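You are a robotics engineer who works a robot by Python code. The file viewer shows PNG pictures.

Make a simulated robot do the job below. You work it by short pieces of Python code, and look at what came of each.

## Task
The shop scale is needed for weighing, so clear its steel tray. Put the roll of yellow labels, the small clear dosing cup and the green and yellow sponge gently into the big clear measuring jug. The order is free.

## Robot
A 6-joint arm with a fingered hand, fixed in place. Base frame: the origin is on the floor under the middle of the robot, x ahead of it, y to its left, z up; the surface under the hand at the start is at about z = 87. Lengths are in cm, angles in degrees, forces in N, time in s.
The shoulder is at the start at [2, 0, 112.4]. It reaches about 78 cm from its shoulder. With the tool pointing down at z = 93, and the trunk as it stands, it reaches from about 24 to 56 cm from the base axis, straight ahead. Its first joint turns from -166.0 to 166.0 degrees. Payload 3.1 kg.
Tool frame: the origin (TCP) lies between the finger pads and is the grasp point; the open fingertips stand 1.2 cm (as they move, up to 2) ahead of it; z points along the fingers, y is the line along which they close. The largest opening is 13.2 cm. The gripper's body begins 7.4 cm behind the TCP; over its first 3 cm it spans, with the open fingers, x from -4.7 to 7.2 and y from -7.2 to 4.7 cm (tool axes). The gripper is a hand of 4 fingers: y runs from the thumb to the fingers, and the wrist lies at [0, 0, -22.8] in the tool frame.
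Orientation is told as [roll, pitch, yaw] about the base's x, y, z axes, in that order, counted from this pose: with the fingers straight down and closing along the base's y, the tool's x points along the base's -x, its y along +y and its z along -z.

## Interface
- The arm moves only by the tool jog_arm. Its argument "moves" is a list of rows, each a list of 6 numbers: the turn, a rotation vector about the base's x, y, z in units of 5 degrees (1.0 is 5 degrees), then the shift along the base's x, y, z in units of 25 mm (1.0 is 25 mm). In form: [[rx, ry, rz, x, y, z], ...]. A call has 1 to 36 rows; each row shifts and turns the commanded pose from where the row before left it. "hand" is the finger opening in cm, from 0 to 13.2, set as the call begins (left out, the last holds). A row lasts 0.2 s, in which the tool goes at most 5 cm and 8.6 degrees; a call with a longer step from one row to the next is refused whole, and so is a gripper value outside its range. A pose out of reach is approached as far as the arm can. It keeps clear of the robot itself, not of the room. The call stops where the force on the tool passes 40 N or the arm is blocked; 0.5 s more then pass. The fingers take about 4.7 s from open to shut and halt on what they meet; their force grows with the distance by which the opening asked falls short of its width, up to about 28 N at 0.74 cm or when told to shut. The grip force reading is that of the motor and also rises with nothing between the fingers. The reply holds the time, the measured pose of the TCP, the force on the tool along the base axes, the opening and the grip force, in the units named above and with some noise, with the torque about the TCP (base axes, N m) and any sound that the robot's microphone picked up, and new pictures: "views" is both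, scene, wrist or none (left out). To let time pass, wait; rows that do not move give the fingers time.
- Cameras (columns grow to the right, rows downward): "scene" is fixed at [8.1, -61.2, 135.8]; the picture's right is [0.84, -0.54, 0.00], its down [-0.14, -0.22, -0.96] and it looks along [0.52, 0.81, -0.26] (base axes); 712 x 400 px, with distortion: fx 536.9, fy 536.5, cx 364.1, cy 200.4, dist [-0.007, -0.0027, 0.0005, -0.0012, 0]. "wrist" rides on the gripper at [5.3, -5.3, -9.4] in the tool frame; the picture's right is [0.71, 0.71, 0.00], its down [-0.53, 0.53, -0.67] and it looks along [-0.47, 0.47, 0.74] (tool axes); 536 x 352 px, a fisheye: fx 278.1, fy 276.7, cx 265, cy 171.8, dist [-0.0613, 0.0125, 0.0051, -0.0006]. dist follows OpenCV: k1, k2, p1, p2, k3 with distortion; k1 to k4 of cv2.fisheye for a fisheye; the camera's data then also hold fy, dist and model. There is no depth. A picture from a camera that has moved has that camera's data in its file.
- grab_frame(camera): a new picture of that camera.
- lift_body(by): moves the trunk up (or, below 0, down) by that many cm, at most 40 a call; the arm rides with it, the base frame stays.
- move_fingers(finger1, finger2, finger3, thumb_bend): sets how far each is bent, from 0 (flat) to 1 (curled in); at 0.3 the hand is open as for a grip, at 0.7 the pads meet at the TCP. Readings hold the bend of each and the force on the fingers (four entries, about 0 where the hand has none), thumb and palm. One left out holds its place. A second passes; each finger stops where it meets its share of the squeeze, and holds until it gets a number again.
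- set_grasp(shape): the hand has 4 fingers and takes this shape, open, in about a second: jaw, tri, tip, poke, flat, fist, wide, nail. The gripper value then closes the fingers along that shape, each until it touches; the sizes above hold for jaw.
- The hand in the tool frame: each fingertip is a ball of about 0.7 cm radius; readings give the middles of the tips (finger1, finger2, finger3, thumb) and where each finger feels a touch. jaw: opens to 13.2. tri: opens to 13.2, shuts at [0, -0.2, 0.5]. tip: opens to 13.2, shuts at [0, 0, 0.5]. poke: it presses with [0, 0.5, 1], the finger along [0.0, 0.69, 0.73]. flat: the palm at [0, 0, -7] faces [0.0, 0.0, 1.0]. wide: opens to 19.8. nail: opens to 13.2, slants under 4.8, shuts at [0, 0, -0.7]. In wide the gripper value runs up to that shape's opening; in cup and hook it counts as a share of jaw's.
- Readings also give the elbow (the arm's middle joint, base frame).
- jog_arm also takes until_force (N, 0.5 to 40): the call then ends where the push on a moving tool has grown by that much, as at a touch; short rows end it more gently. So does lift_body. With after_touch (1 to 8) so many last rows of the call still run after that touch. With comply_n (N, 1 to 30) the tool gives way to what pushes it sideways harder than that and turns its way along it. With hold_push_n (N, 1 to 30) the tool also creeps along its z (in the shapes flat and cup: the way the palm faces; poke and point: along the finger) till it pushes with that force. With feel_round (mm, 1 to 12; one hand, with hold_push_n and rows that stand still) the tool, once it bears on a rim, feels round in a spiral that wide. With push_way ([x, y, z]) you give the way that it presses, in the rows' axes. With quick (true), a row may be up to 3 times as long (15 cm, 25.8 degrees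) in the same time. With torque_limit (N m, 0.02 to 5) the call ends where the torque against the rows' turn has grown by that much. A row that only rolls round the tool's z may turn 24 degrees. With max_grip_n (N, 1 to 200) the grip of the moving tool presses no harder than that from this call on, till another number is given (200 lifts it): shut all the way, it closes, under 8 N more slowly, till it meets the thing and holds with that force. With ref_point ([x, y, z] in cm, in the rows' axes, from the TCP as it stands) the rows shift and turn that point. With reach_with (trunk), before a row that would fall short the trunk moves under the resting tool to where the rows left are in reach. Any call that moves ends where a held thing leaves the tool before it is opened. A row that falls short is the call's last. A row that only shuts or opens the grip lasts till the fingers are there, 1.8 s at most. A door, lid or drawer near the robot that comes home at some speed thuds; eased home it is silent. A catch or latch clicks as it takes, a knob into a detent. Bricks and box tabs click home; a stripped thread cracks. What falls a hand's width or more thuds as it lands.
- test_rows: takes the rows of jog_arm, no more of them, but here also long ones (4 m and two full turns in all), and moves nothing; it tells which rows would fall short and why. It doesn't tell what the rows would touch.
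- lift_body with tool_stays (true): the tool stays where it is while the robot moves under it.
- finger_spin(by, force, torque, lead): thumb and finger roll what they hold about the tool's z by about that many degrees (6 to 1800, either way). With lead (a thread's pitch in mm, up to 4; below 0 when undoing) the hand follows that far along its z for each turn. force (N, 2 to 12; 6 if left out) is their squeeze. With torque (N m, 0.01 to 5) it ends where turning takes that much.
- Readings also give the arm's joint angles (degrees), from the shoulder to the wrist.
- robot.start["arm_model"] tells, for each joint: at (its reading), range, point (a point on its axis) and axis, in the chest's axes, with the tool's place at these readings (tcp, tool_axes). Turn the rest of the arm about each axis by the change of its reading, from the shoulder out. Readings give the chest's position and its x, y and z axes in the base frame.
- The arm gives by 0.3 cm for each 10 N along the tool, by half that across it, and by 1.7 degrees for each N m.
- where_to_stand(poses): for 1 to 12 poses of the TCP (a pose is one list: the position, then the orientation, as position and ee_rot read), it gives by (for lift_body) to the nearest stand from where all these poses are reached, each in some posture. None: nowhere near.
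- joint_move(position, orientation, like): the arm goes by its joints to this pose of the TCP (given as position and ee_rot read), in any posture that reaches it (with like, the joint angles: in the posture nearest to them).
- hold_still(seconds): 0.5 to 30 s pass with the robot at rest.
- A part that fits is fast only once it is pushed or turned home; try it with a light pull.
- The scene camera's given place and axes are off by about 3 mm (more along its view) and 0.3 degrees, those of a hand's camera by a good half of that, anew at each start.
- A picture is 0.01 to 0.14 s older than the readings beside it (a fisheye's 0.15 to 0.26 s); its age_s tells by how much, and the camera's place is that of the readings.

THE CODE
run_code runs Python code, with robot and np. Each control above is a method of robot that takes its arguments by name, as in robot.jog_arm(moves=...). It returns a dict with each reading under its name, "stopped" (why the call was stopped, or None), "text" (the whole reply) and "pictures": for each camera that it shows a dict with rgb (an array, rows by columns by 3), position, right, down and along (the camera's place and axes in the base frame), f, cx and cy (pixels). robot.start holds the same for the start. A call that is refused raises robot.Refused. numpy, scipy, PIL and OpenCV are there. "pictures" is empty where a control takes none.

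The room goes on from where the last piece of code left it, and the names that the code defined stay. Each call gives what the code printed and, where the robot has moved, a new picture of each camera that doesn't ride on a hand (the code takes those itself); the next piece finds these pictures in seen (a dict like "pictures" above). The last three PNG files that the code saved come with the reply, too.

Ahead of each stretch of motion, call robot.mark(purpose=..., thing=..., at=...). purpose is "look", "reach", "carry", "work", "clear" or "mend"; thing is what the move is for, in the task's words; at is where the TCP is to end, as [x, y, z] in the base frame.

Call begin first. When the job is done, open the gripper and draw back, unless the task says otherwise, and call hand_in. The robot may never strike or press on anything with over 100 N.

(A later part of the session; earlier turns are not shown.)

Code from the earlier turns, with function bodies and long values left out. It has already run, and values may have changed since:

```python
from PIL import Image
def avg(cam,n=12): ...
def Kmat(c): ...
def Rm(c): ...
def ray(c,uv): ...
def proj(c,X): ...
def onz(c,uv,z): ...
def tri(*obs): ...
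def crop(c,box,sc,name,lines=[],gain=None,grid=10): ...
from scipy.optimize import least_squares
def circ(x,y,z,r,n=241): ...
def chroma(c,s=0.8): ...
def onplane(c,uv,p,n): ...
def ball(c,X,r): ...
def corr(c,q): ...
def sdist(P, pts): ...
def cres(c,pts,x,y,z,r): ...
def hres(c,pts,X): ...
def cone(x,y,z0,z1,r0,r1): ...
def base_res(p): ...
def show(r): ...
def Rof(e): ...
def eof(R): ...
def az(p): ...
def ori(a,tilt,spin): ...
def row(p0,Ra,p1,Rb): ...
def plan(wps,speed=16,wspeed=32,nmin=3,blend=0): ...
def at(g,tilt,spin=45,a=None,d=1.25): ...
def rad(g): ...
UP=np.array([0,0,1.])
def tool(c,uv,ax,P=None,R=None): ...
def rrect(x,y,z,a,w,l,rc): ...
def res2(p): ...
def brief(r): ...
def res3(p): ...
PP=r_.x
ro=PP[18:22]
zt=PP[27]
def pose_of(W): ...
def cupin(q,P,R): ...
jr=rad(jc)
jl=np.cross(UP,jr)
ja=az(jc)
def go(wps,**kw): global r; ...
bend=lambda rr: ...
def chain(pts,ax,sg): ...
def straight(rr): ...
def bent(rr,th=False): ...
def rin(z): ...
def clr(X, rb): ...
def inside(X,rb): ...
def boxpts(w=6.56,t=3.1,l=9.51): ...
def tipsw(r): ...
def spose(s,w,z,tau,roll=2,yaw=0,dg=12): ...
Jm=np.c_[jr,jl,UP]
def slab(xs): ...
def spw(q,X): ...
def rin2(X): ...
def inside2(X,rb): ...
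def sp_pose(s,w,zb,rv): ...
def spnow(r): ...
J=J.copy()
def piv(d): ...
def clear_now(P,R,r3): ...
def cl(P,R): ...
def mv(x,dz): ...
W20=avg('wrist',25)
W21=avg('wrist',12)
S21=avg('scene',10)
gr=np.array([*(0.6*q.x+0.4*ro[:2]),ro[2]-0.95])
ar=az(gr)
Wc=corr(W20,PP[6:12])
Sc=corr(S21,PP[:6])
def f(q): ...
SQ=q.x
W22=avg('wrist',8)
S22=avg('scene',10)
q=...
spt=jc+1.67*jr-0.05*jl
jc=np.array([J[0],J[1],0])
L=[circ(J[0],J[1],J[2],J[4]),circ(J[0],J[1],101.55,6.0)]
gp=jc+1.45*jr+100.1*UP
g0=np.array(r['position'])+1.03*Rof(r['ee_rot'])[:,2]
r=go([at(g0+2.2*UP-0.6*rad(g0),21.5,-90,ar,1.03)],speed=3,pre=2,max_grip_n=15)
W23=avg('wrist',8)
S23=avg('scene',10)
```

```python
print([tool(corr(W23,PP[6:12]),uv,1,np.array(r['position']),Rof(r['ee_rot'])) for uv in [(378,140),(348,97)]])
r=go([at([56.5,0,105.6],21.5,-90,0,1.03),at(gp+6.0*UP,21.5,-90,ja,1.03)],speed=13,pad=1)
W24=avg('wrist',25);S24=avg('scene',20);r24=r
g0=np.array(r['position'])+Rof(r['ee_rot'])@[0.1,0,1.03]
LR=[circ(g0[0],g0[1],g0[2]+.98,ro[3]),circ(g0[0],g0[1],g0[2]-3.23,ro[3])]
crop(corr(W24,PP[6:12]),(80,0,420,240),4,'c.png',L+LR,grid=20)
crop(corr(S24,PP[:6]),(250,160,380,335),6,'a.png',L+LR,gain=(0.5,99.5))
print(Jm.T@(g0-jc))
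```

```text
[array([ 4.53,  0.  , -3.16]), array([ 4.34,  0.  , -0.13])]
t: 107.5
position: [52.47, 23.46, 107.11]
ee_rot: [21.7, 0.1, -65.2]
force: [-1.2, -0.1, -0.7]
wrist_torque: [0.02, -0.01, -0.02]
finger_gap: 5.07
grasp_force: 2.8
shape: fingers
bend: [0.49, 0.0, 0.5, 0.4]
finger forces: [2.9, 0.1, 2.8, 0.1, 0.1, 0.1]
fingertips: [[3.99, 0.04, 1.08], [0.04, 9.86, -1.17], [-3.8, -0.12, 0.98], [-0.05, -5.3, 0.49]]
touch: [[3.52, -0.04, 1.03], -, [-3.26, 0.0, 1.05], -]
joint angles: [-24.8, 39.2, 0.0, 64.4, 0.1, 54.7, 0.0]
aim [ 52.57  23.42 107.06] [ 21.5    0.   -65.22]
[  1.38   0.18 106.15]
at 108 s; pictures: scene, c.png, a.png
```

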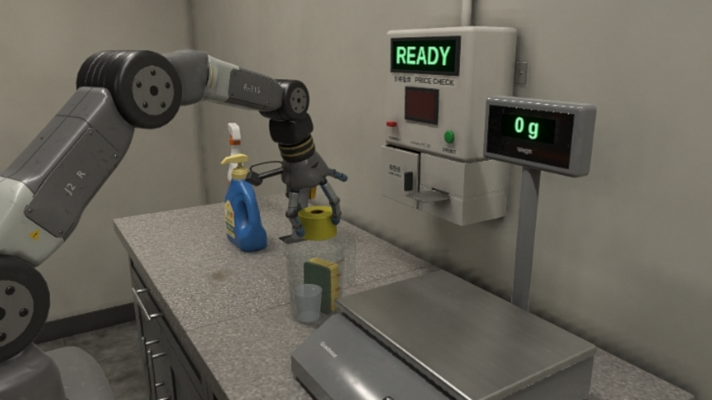

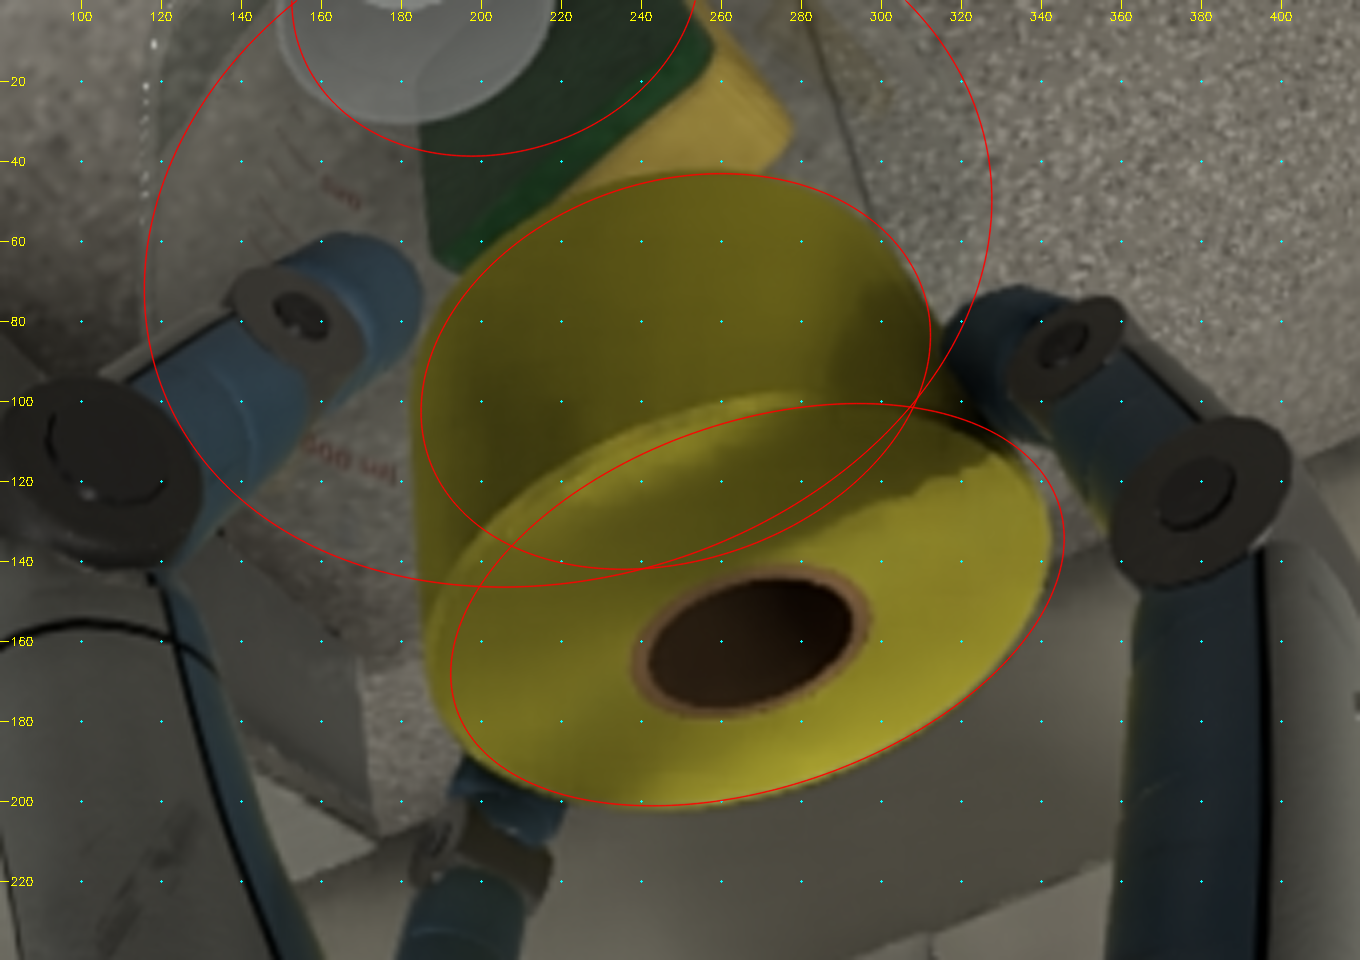

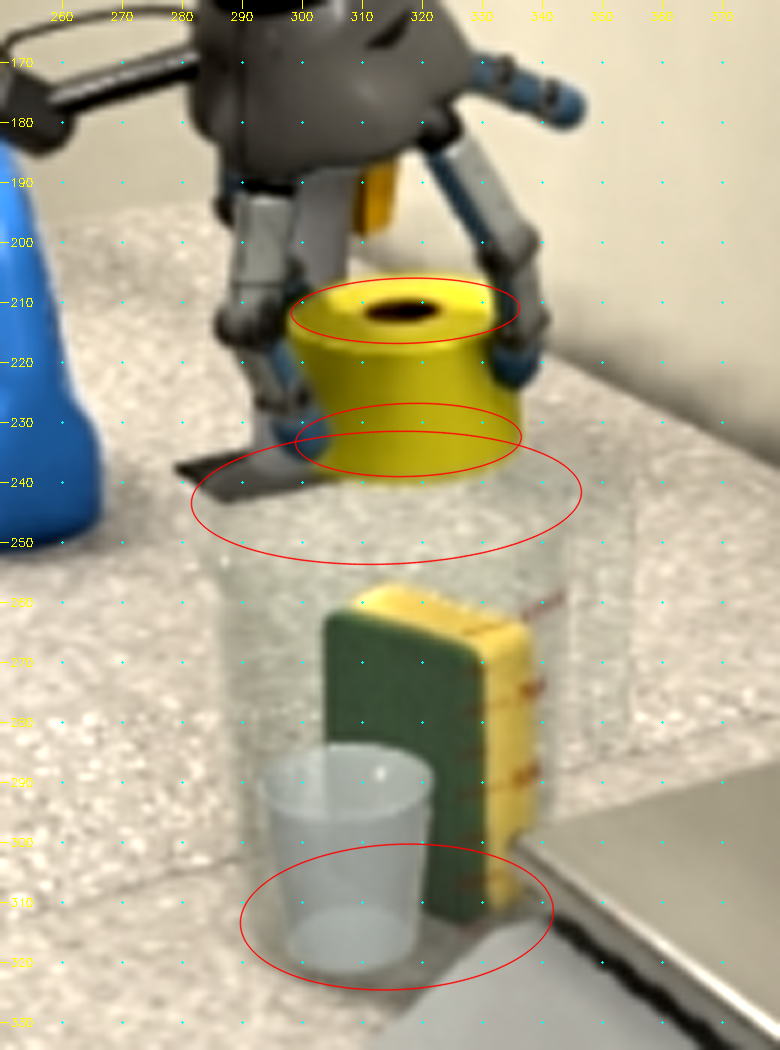

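```python
gp=jc+1.62*jr-0.1*jl+99.95*UP
r=go([at(gp+3.5*UP,21.5,-90,ja,1.03),at(gp,21.5,-90,ja,1.03)],speed=2.8,pad=3,until_force=2.5,max_grip_n=3)
W25=avg('wrist',15);S25=avg('scene',20)
g0=np.array(r['position'])+Rof(r['ee_rot'])@[0.1,0,1.03]
LR=[circ(g0[0],g0[1],g0[2]+.98,ro[3]),circ(g0[0],g0[1],g0[2]-3.23,ro[3])]
crop(corr(W25,PP[6:12]),(40,0,420,280),3,'c.png',L+LR,grid=20)
crop(corr(S25,PP[:6]),(250,190,380,335),7,'a.png',L+LR,gain=(0.5,99.5))
print(Jm.T@(g0-jc))
```

```text
t: 111.4
position: [52.82, 23.46, 101.04]
ee_rot: [21.1, -0.2, -65.2]
force: [0.5, 0.4, -0.1]
mean force: [0.25, 0.23, -0.16]
wrist_torque: [-0.02, -0.01, -0.03]
finger_gap: 5.05
grasp_force: 1.3
shape: fingers
bend: [0.48, 0.0, 0.49, 0.41]
finger forces: [1.2, 0.1, 1.3, 0.0, 0.0, 0.0]
fingertips: [[4.0, -0.03, 1.14], [0.04, 9.86, -1.17], [-3.82, -0.05, 1.1], [-0.02, -5.21, 0.5]]
touch: [[3.56, -0.06, 1.09], -, [-3.26, -0.05, 1.09], -]
joint angles: [-24.7, 43.5, 0.0, 69.7, -0.2, 45.6, 0.1]
aim [ 52.77  23.4  100.91] [ 21.5    0.   -65.22]
[  1.69   0.03 100.08]
at 111 s; pictures: scene, c.png, a.png
```

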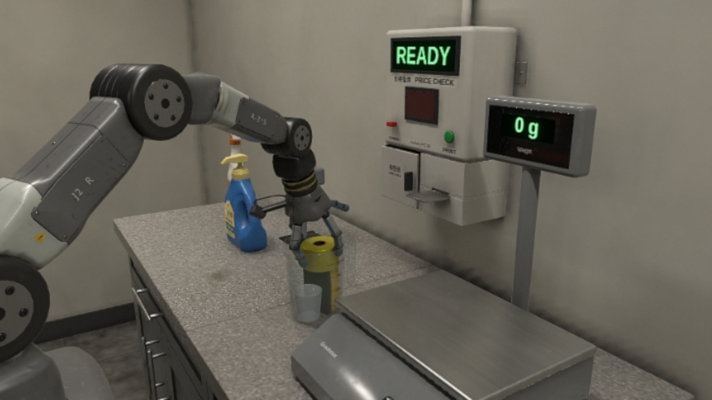

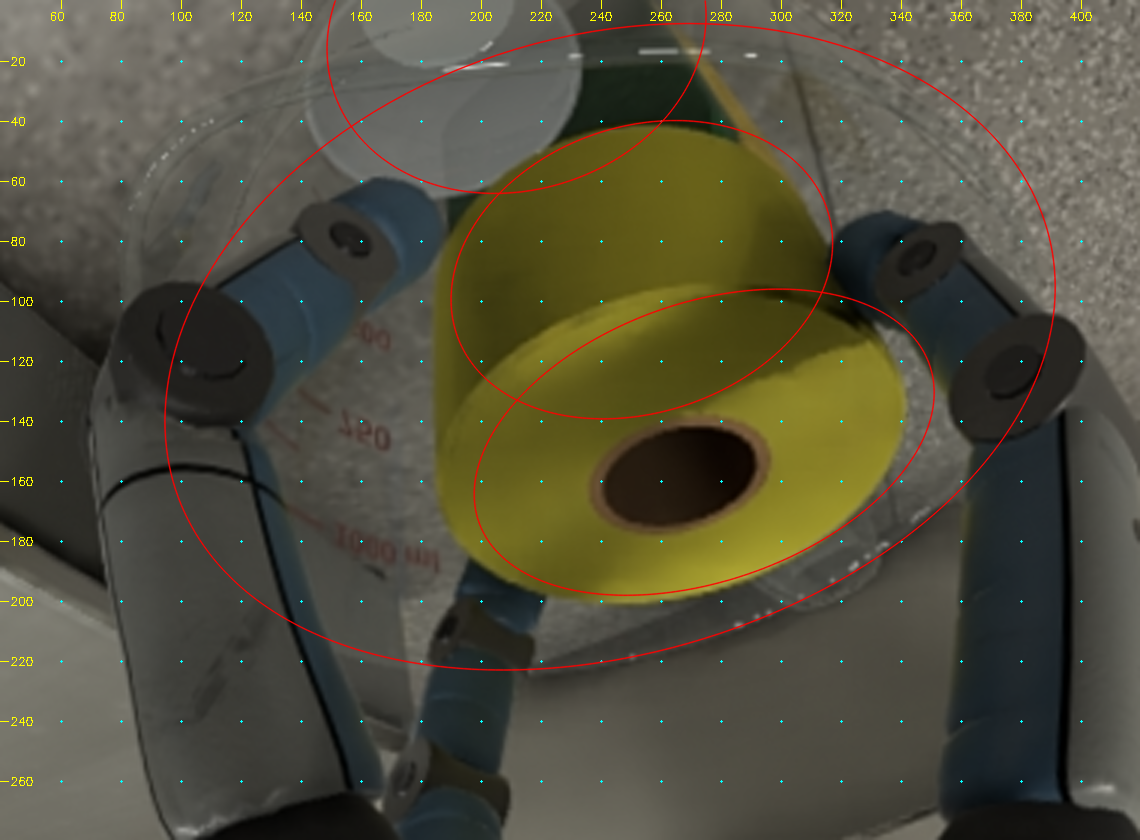

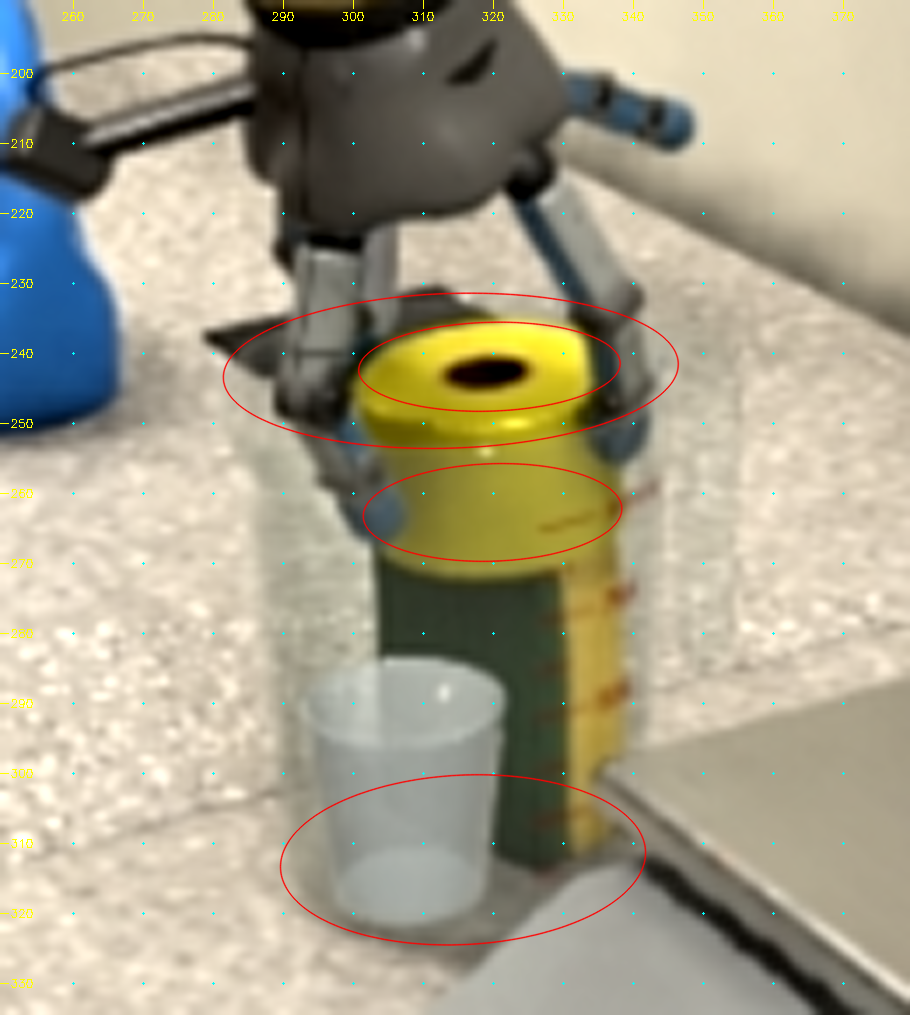

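```python
robot.mark(purpose='clear',thing='roll of yellow labels',at=[42.0,20.0,118.0])
r=robot.move_fingers(finger1=0.3,finger3=0.3);brief(r)
W26=avg('wrist',10);S26=avg('scene',20)
crop(corr(W26,PP[6:12]),(40,0,420,280),3,'c.png',L+LR,grid=20)
crop(corr(S26,PP[:6]),(250,190,380,335),7,'a.png',L+LR,gain=(0.5,99.5))
```

```text
t: 112.7
position: [52.82, 23.41, 101.02]
ee_rot: [21.1, -0.2, -65.2]
force: [-0.2, 0.8, 0.3]
mean force: [0.03, 0.44, 0.2]
wrist_torque: [-0.07, 0.03, 0.04]
finger_gap: 5.3
grasp_force: 3.4
shape: fingers
bend: [0.46, 0.0, 0.48, 0.41]
finger forces: [2.2, 0.0, 1.9, 0.0, 2.9, 0.0]
fingertips: [[4.37, -0.01, 1.08], [0.04, 9.86, -1.17], [-4.11, 0.03, 1.1], [0.03, -5.02, 0.5]]
touch: [[5.63, 0.2, -0.51], -, [-5.41, 0.02, -0.57], [-0.2, -6.76, -3.06]]
joint angles: [-24.7, 43.5, 0.0, 69.8, -0.2, 45.6, 0.0]
at 113 s; pictures: scene, c.png, a.png
```

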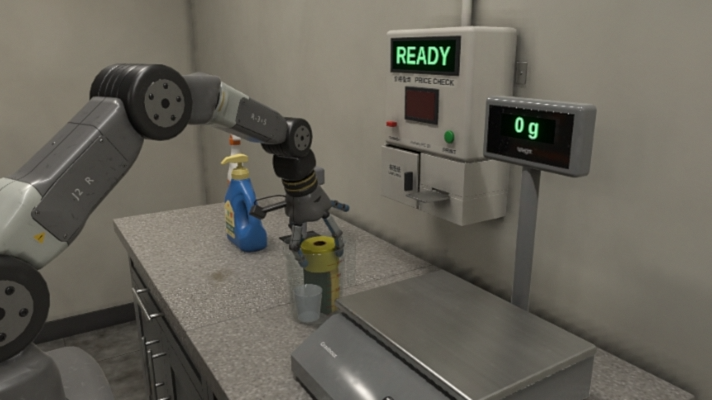

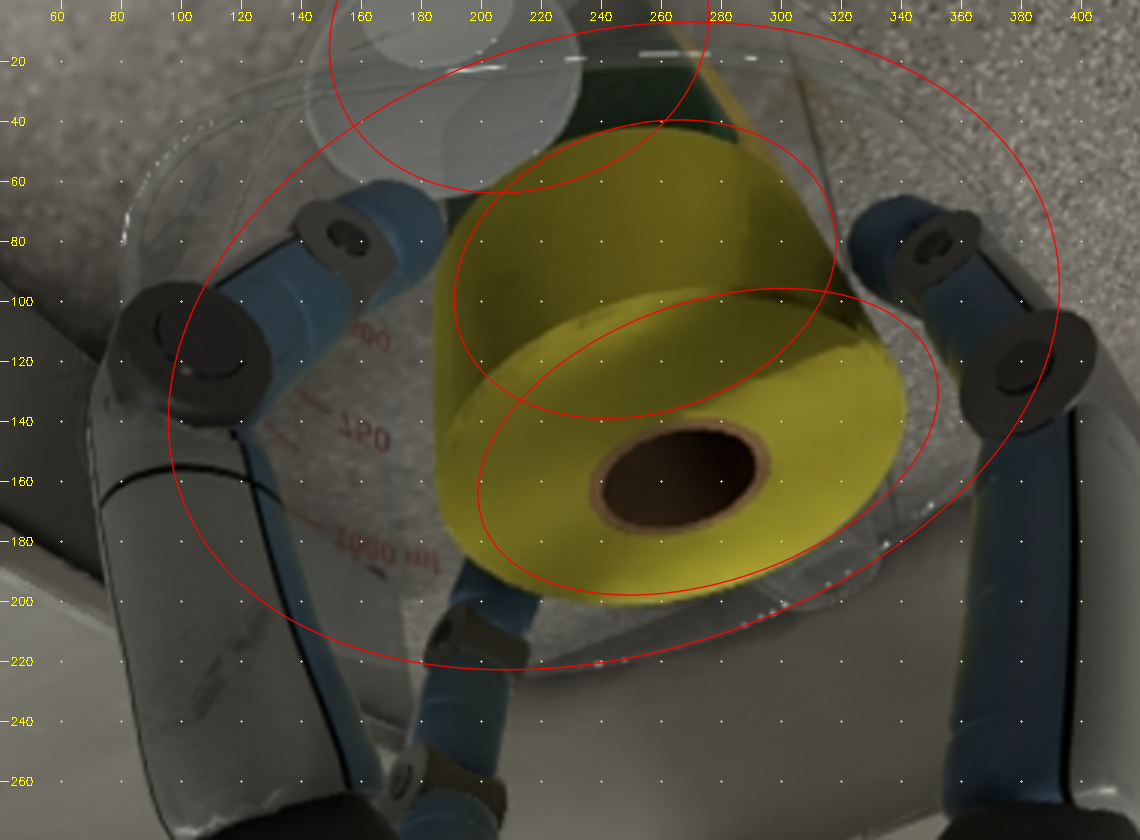

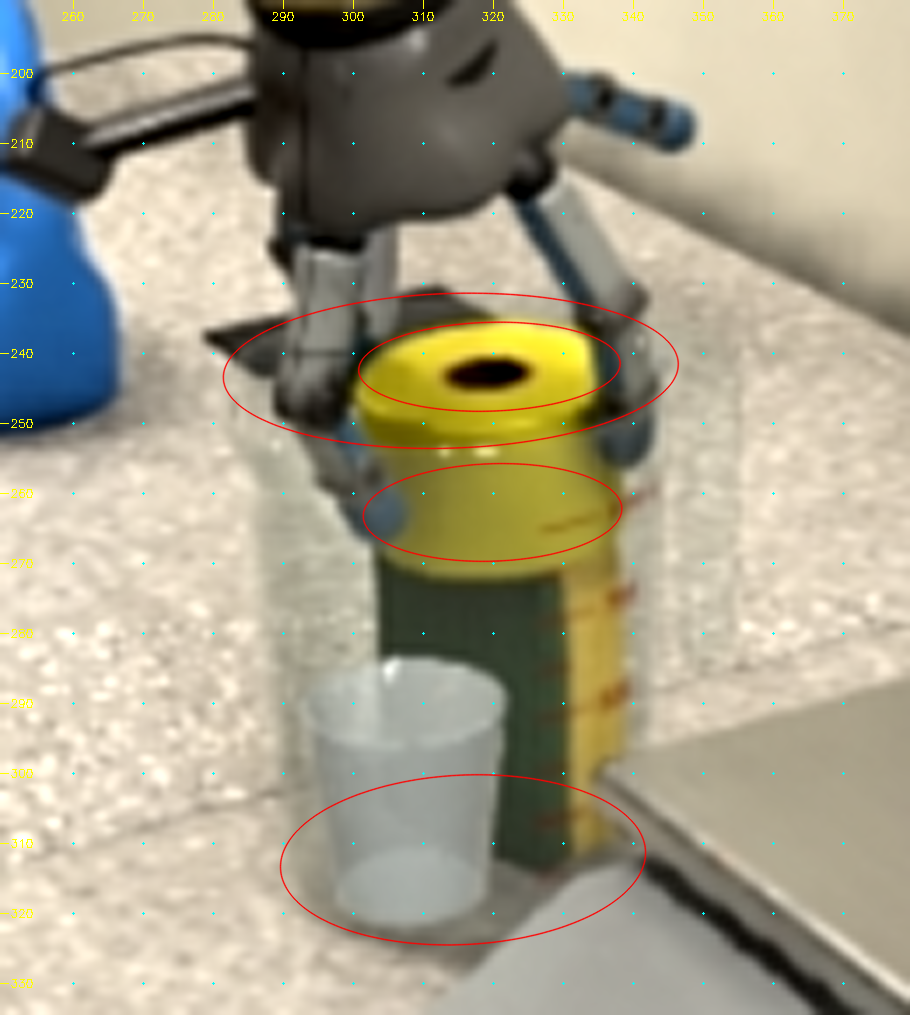

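```python
r=robot.jog_arm(moves=[[0]*6],max_grip_n=1.5);brief(r)
r=robot.move_fingers(finger1=0.7,finger3=0.7);brief(r)
W26=avg('wrist',10);S26=avg('scene',20)
crop(corr(W26,PP[6:12]),(40,0,420,280),3,'c.png',L+LR,grid=20)
crop(corr(S26,PP[:6]),(250,190,380,335),7,'a.png',L+LR,gain=(0.5,99.5))
```

```text
t: 113.0
position: [52.8, 23.31, 100.91]
ee_rot: [21.0, -0.3, -65.2]
force: [-0.4, 0.8, 0.5]
mean force: [0.1, 0.65, 0.99]
wrist_torque: [-0.04, 0.06, -0.01]
finger_gap: 5.18
grasp_force: 1.7
shape: fingers
bend: [0.46, 0.0, 0.48, 0.41]
finger forces: [1.3, 0.0, 1.3, 0.0, 0.8, 0.0]
fingertips: [[4.37, -0.01, 1.08], [0.04, 9.86, -1.17], [-4.11, 0.03, 1.1], [0.03, -5.03, 0.39]]
touch: [[5.57, 0.12, -0.59], -, [-5.42, 0.01, -0.56], [-0.13, -6.61, -3.14]]
joint angles: [-24.6, 43.5, 0.0, 69.7, -0.2, 45.6, 0.0]
t: 113.9
position: [52.8, 23.31, 100.91]
ee_rot: [21.1, -0.2, -65.3]
force: [0.2, 1.1, 0.8]
mean force: [0.01, 0.44, 0.64]
wrist_torque: [-0.01, 0.03, 0.01]
finger_gap: 5.21
grasp_force: 1.2
shape: fingers
bend: [0.46, 0.0, 0.48, 0.41]
finger forces: [0.8, 0.0, 0.8, 0.0, 0.6, 0.1]
fingertips: [[4.37, -0.01, 1.08], [-0.06, 9.95, -1.36], [-4.11, 0.03, 1.1], [0.03, -5.03, 0.39]]
touch: [[5.59, 0.25, -0.42], -, [-5.54, -0.05, -0.56], [-0.21, -6.56, -3.1]]
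joint angles: [-24.7, 43.5, 0.0, 69.8, -0.2, 45.6, 0.0]
at 114 s; pictures: scene, c.png, a.png
```

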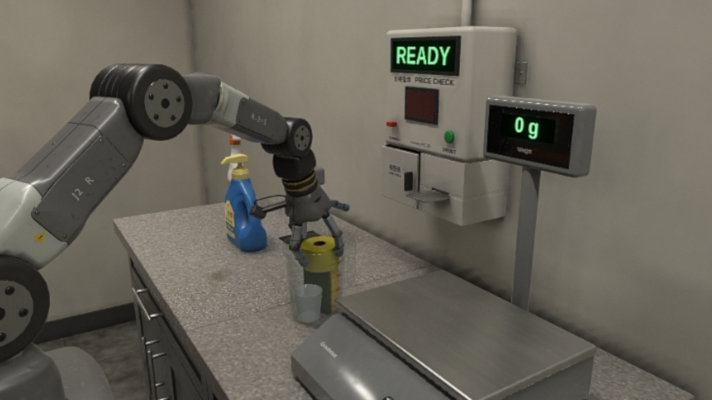

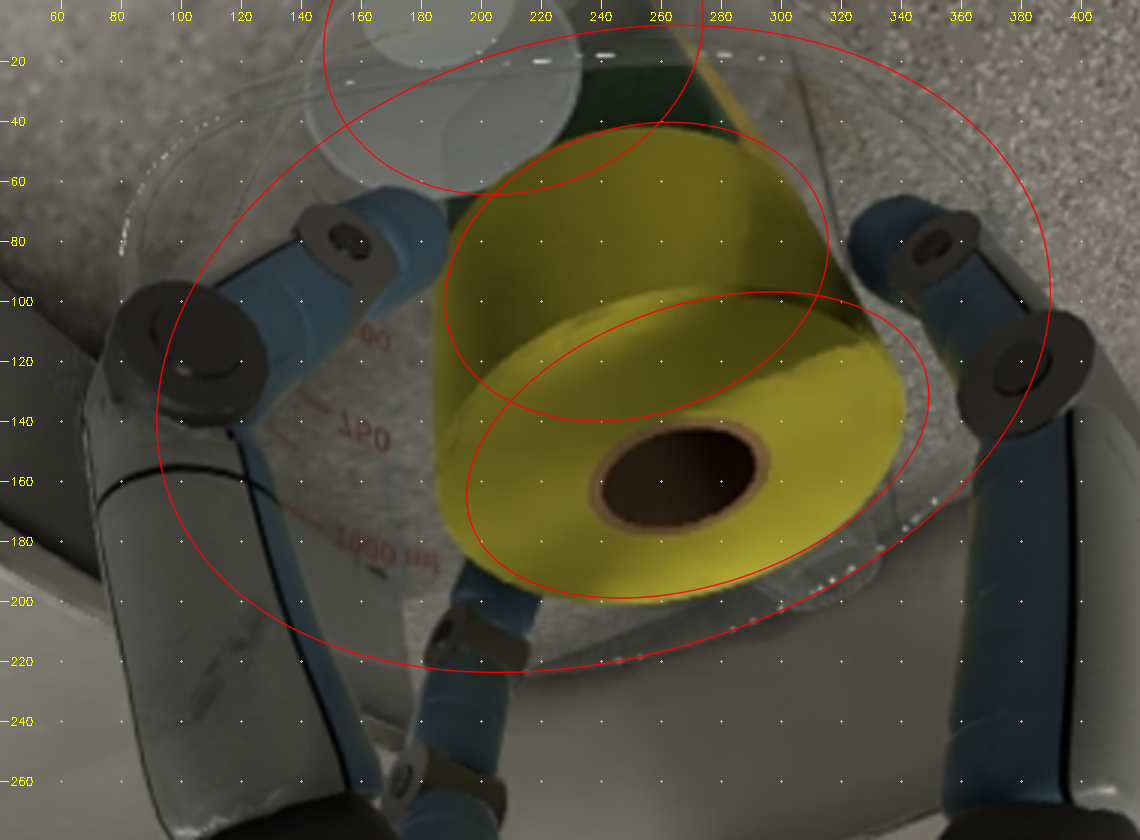

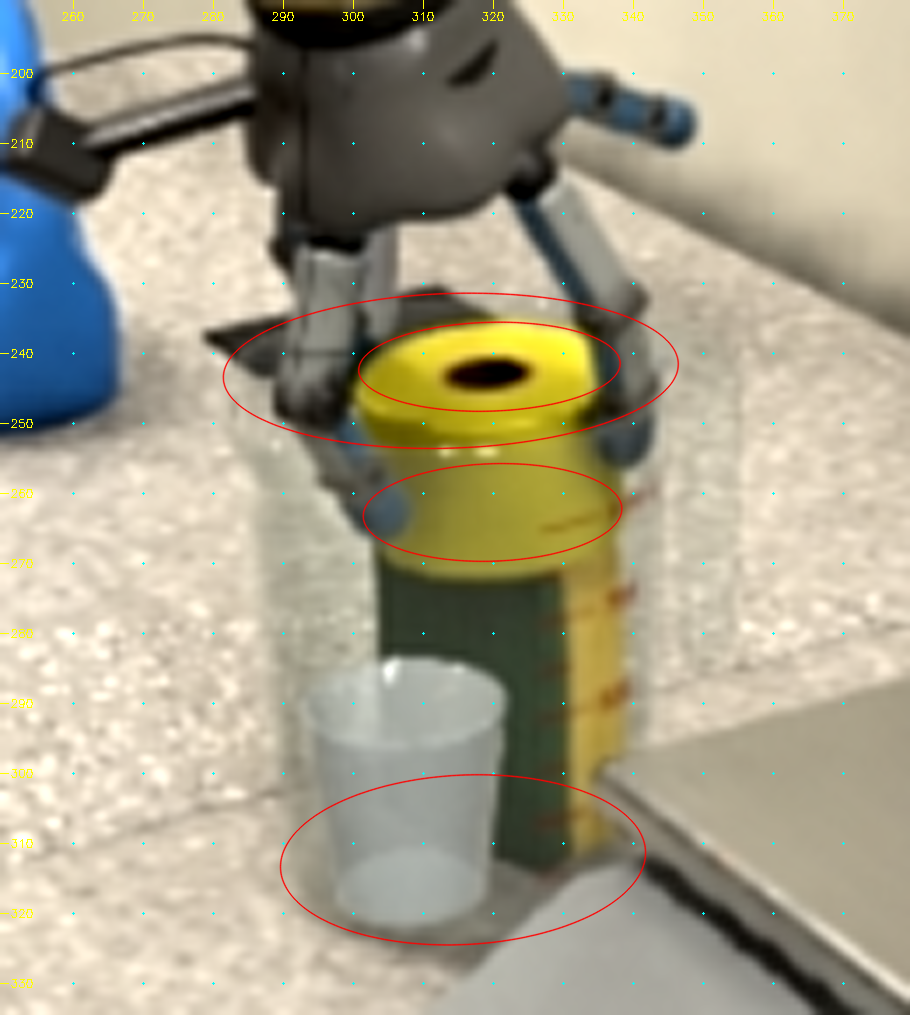

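```python
r=go([(np.array(r['position'])+4.6*UP,Rof(r['ee_rot']))],speed=3.2,until_force=2.8)
W27=avg('wrist',10);S27=avg('scene',20)
crop(corr(W27,PP[6:12]),(40,0,420,280),3,'c.png',L+LR,grid=20)
crop(corr(S27,PP[:6]),(250,170,380,335),6,'a.png',L+LR,gain=(0.5,99.5))
```

```text
t: 114.8
position: [52.87, 23.4, 101.83]
ee_rot: [21.1, -0.2, -65.3]
force: [-0.1, 0.2, 0.1]
wrist_torque: [0.0, 0.03, 0.0]
finger_gap: 5.24
grasp_force: 0.0
shape: fingers
bend: [0.46, 0.0, 0.48, 0.41]
finger forces: [0.1, 0.0, 0.1, 0.1, 0.0, 0.1]
fingertips: [[4.37, -0.01, 1.08], [-0.06, 9.95, -1.36], [-4.11, 0.03, 1.1], [0.03, -5.04, 0.49]]
joint angles: [-24.7, 43.1, 0.0, 68.7, -0.2, 47.0, 0.1]
stopped in row 3: the held thing left the tool; the commanded pose is now the measured one
aim [ 52.8   23.31 105.51] [ 21.1  -0.2 -65.3]
at 115 s; pictures: scene, c.png, a.png
```

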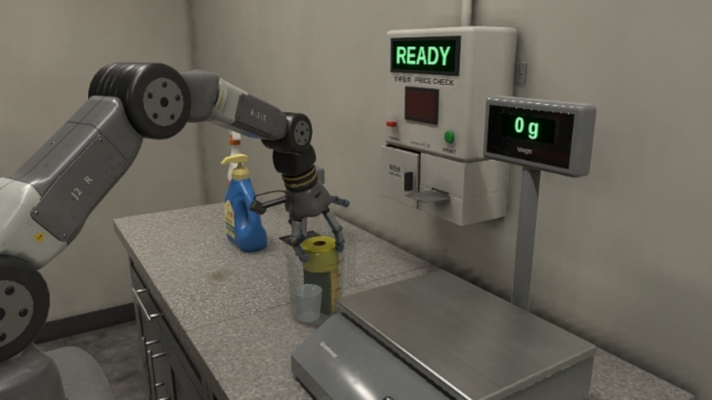

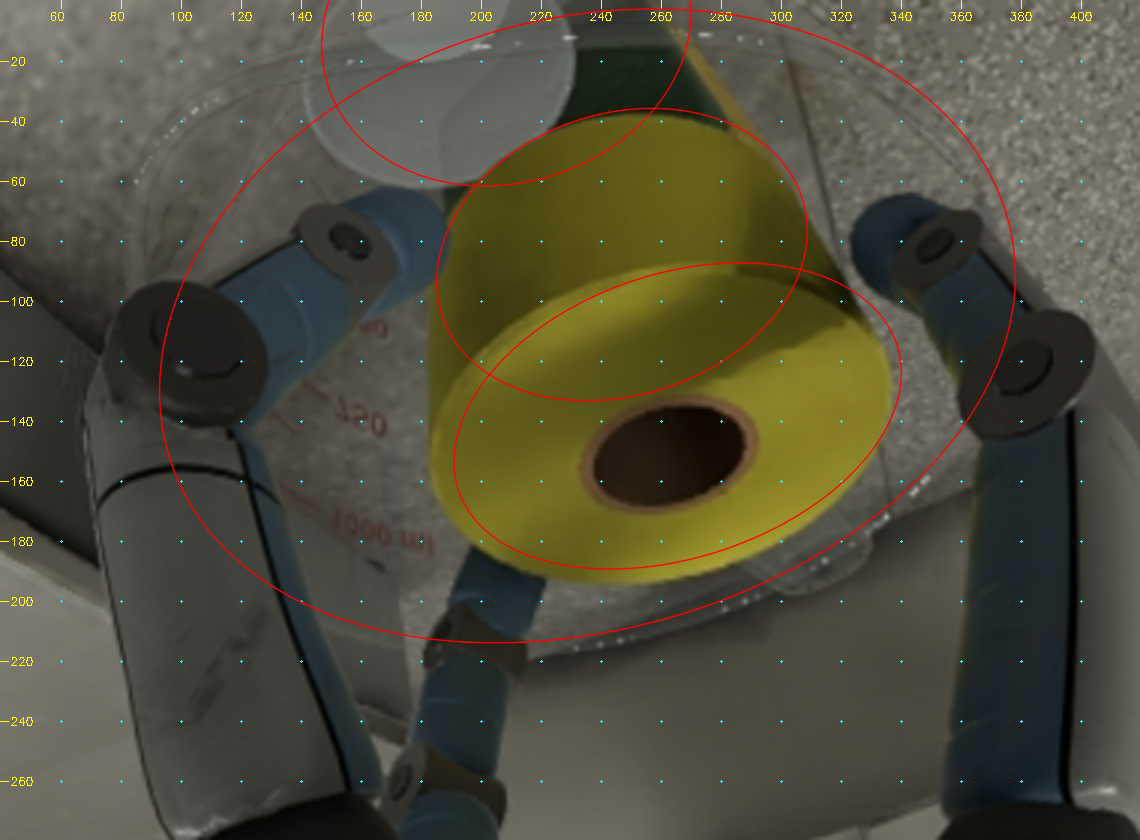

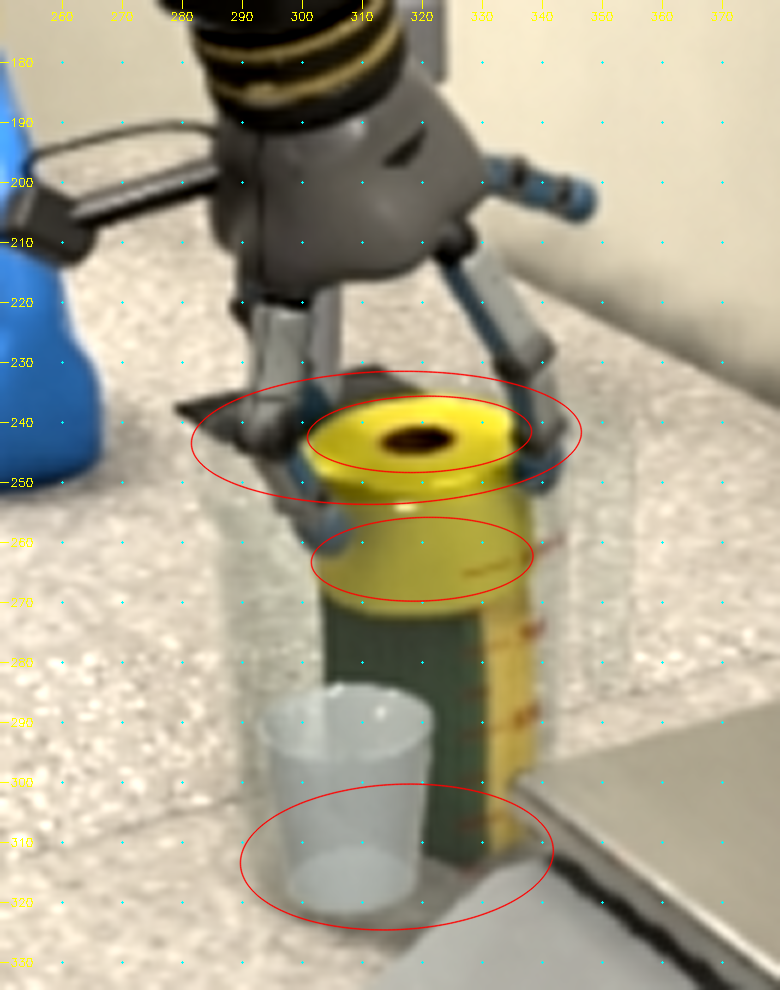

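```python
r=go([(np.array(r['position'])+5.0*UP-0.3*jr,Rof(r['ee_rot']))],speed=6)
W28=avg('wrist',15);S28=avg('scene',25);r28=r
crop(corr(W28,PP[6:12]),(100,0,360,200),4,'c.png',L+LR,grid=20)
crop(corr(S28,PP[:6]),(270,215,370,335),8,'a.png',L+LR,gain=(0.5,99.5))
```

```text
t: 116.2
position: [52.69, 23.32, 106.91]
ee_rot: [21.1, -0.2, -65.3]
force: [0.7, -0.6, 1.0]
wrist_torque: [-0.01, 0.0, 0.01]
finger_gap: 5.24
grasp_force: 0.0
shape: fingers
bend: [0.46, 0.0, 0.48, 0.41]
finger forces: [0.0, 0.1, 0.0, 0.0, 0.0, 0.0]
fingertips: [[4.37, -0.01, 1.08], [-0.06, 9.95, -1.36], [-4.11, 0.03, 1.1], [0.03, -5.04, 0.49]]
joint angles: [-24.7, 39.8, 0.0, 63.8, -0.2, 55.2, 0.1]
aim [ 52.6   23.27 106.83] [ 21.1  -0.2 -65.3]
at 116 s; pictures: scene, c.png, a.png
```

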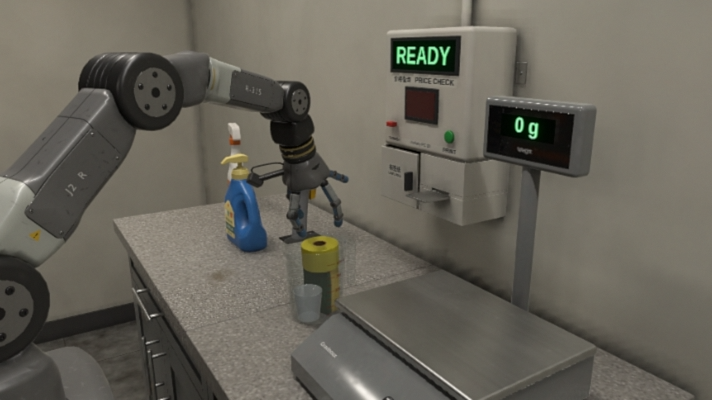

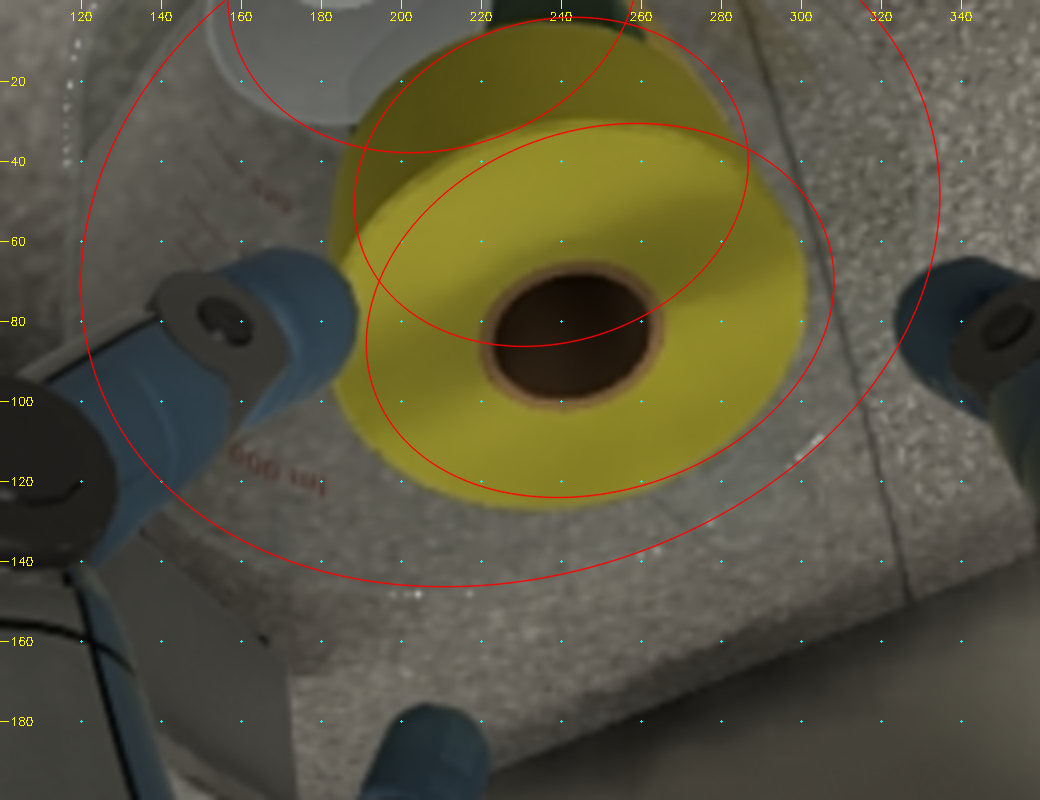

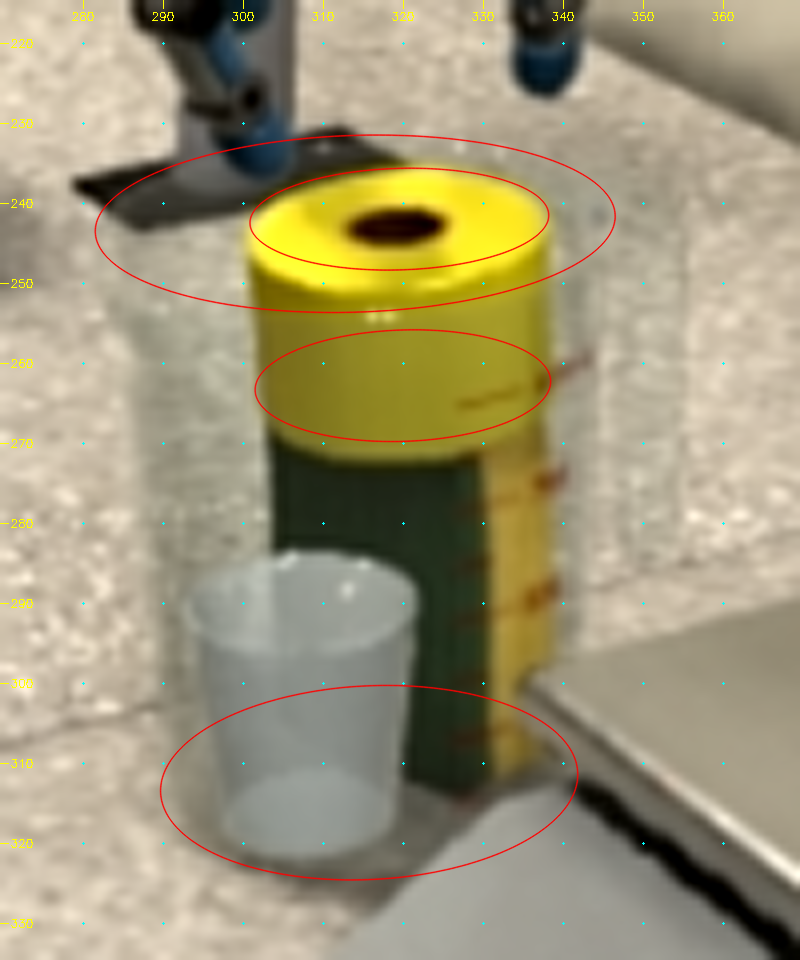

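```python
robot.mark(purpose='clear',thing='big clear measuring jug',at=[41.0,19.0,119.0])
r=robot.set_grasp(shape='jaw')
r=go([(np.array([50.5,22.5,111.5]),ori(ja,19,-90)),(np.array([41.,19.,119.]),ori(ja,8,-90))],speed=11,pad=1,max_grip_n=200)
S29=avg('scene',25);W29=avg('wrist',15)
def holec(S):
    im=S['rgb'][238:249,309:331].mean(2);w=np.clip(75-im,0,None);yy,xx=np.mgrid[238:249,309:331];return (w*xx).sum()/w.sum(),(w*yy).sum()/w.sum()
print([np.round(holec(S),2) for S in (S25,S26,S27,S28,S29)])
crop(corr(S29,PP[:6]),(270,215,370,335),8,'a.png',L+LR,gain=(0.5,99.5))
Image.fromarray(S29['rgb'].astype(np.uint8)).resize((1424,800),Image.LANCZOS).save('s.png')
```

```text
t: 119.7
position: [40.92, 18.96, 118.89]
ee_rot: [8.0, -0.2, -65.2]
force: [-1.1, -0.2, -0.2]
wrist_torque: [-0.02, -0.01, 0.01]
finger_gap: 13.17
grasp_force: 0.1
shape: jaw
bend: [0.3, 0.29, 0.3, 0.3]
finger forces: [0.1, 0.0, 0.0, 0.1, 0.1, 0.0]
fingertips: [[7.29, 0.08, 0.43], [0.01, 7.09, 0.7], [-7.18, 0.02, 0.54], [0.0, -7.29, 0.53]]
joint angles: [-26.1, 21.3, 0.0, 65.4, -0.3, 85.2, 1.3]
aim [ 41.  19. 119.] [  8.     0.   -65.22]
[array([318.96, 242.96]), array([319.06, 243.11]), array([319.17, 243.03]), array([319.2 , 242.93]), array([319.28, 242.84])]
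at 120 s; pictures: scene, a.png, s.png
```

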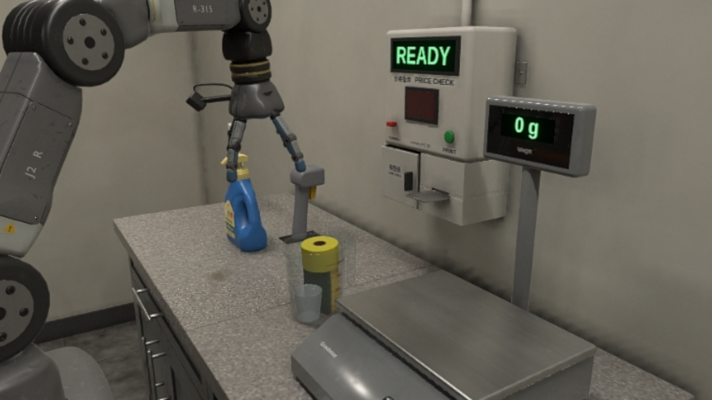

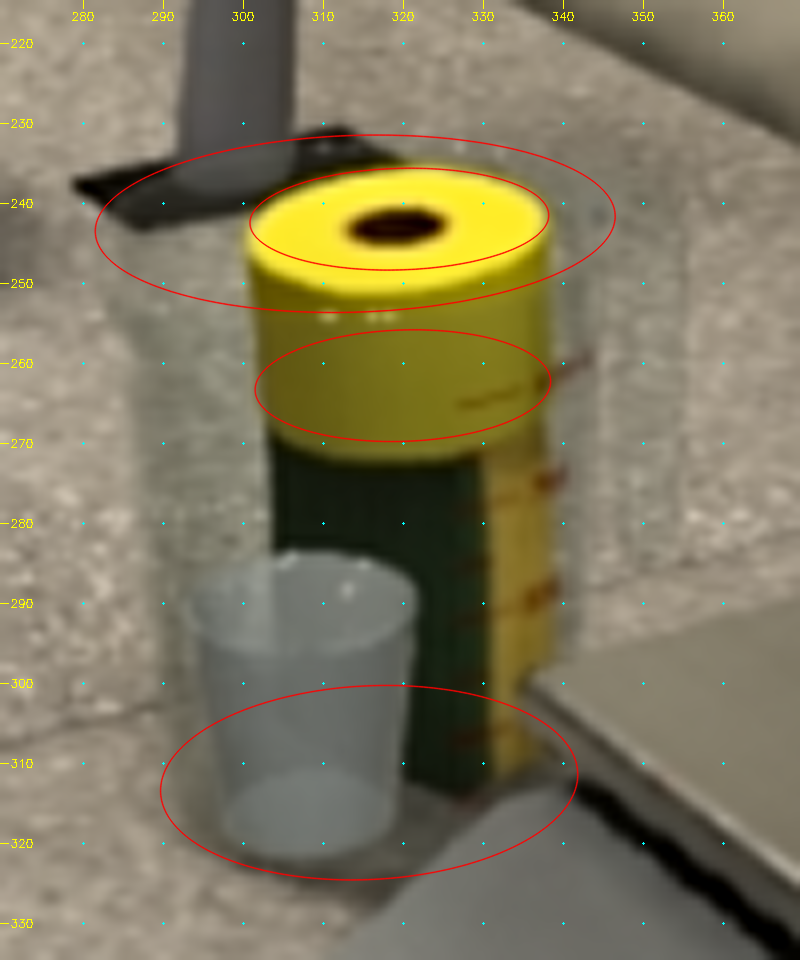

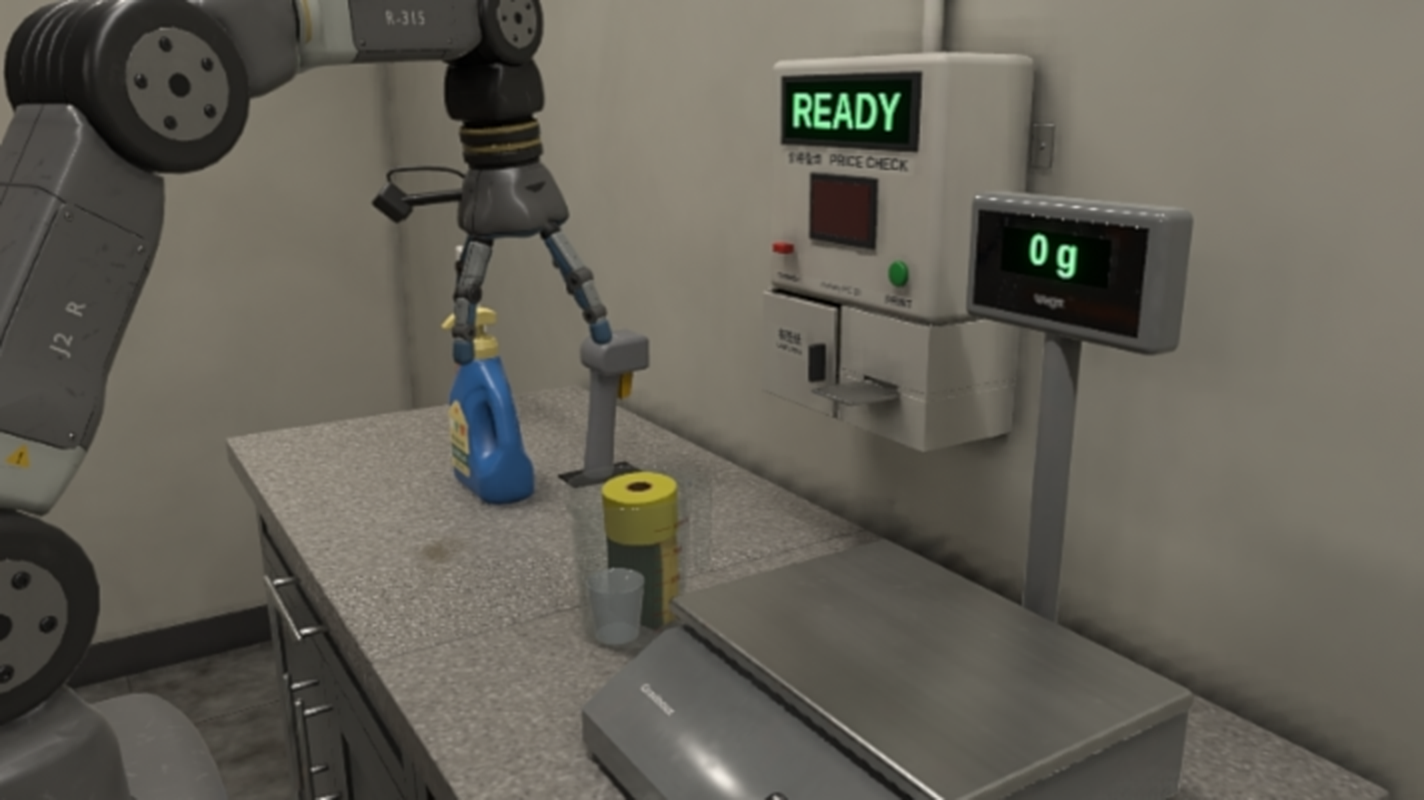

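Request:
hand_in()

```text
Handed in.
```

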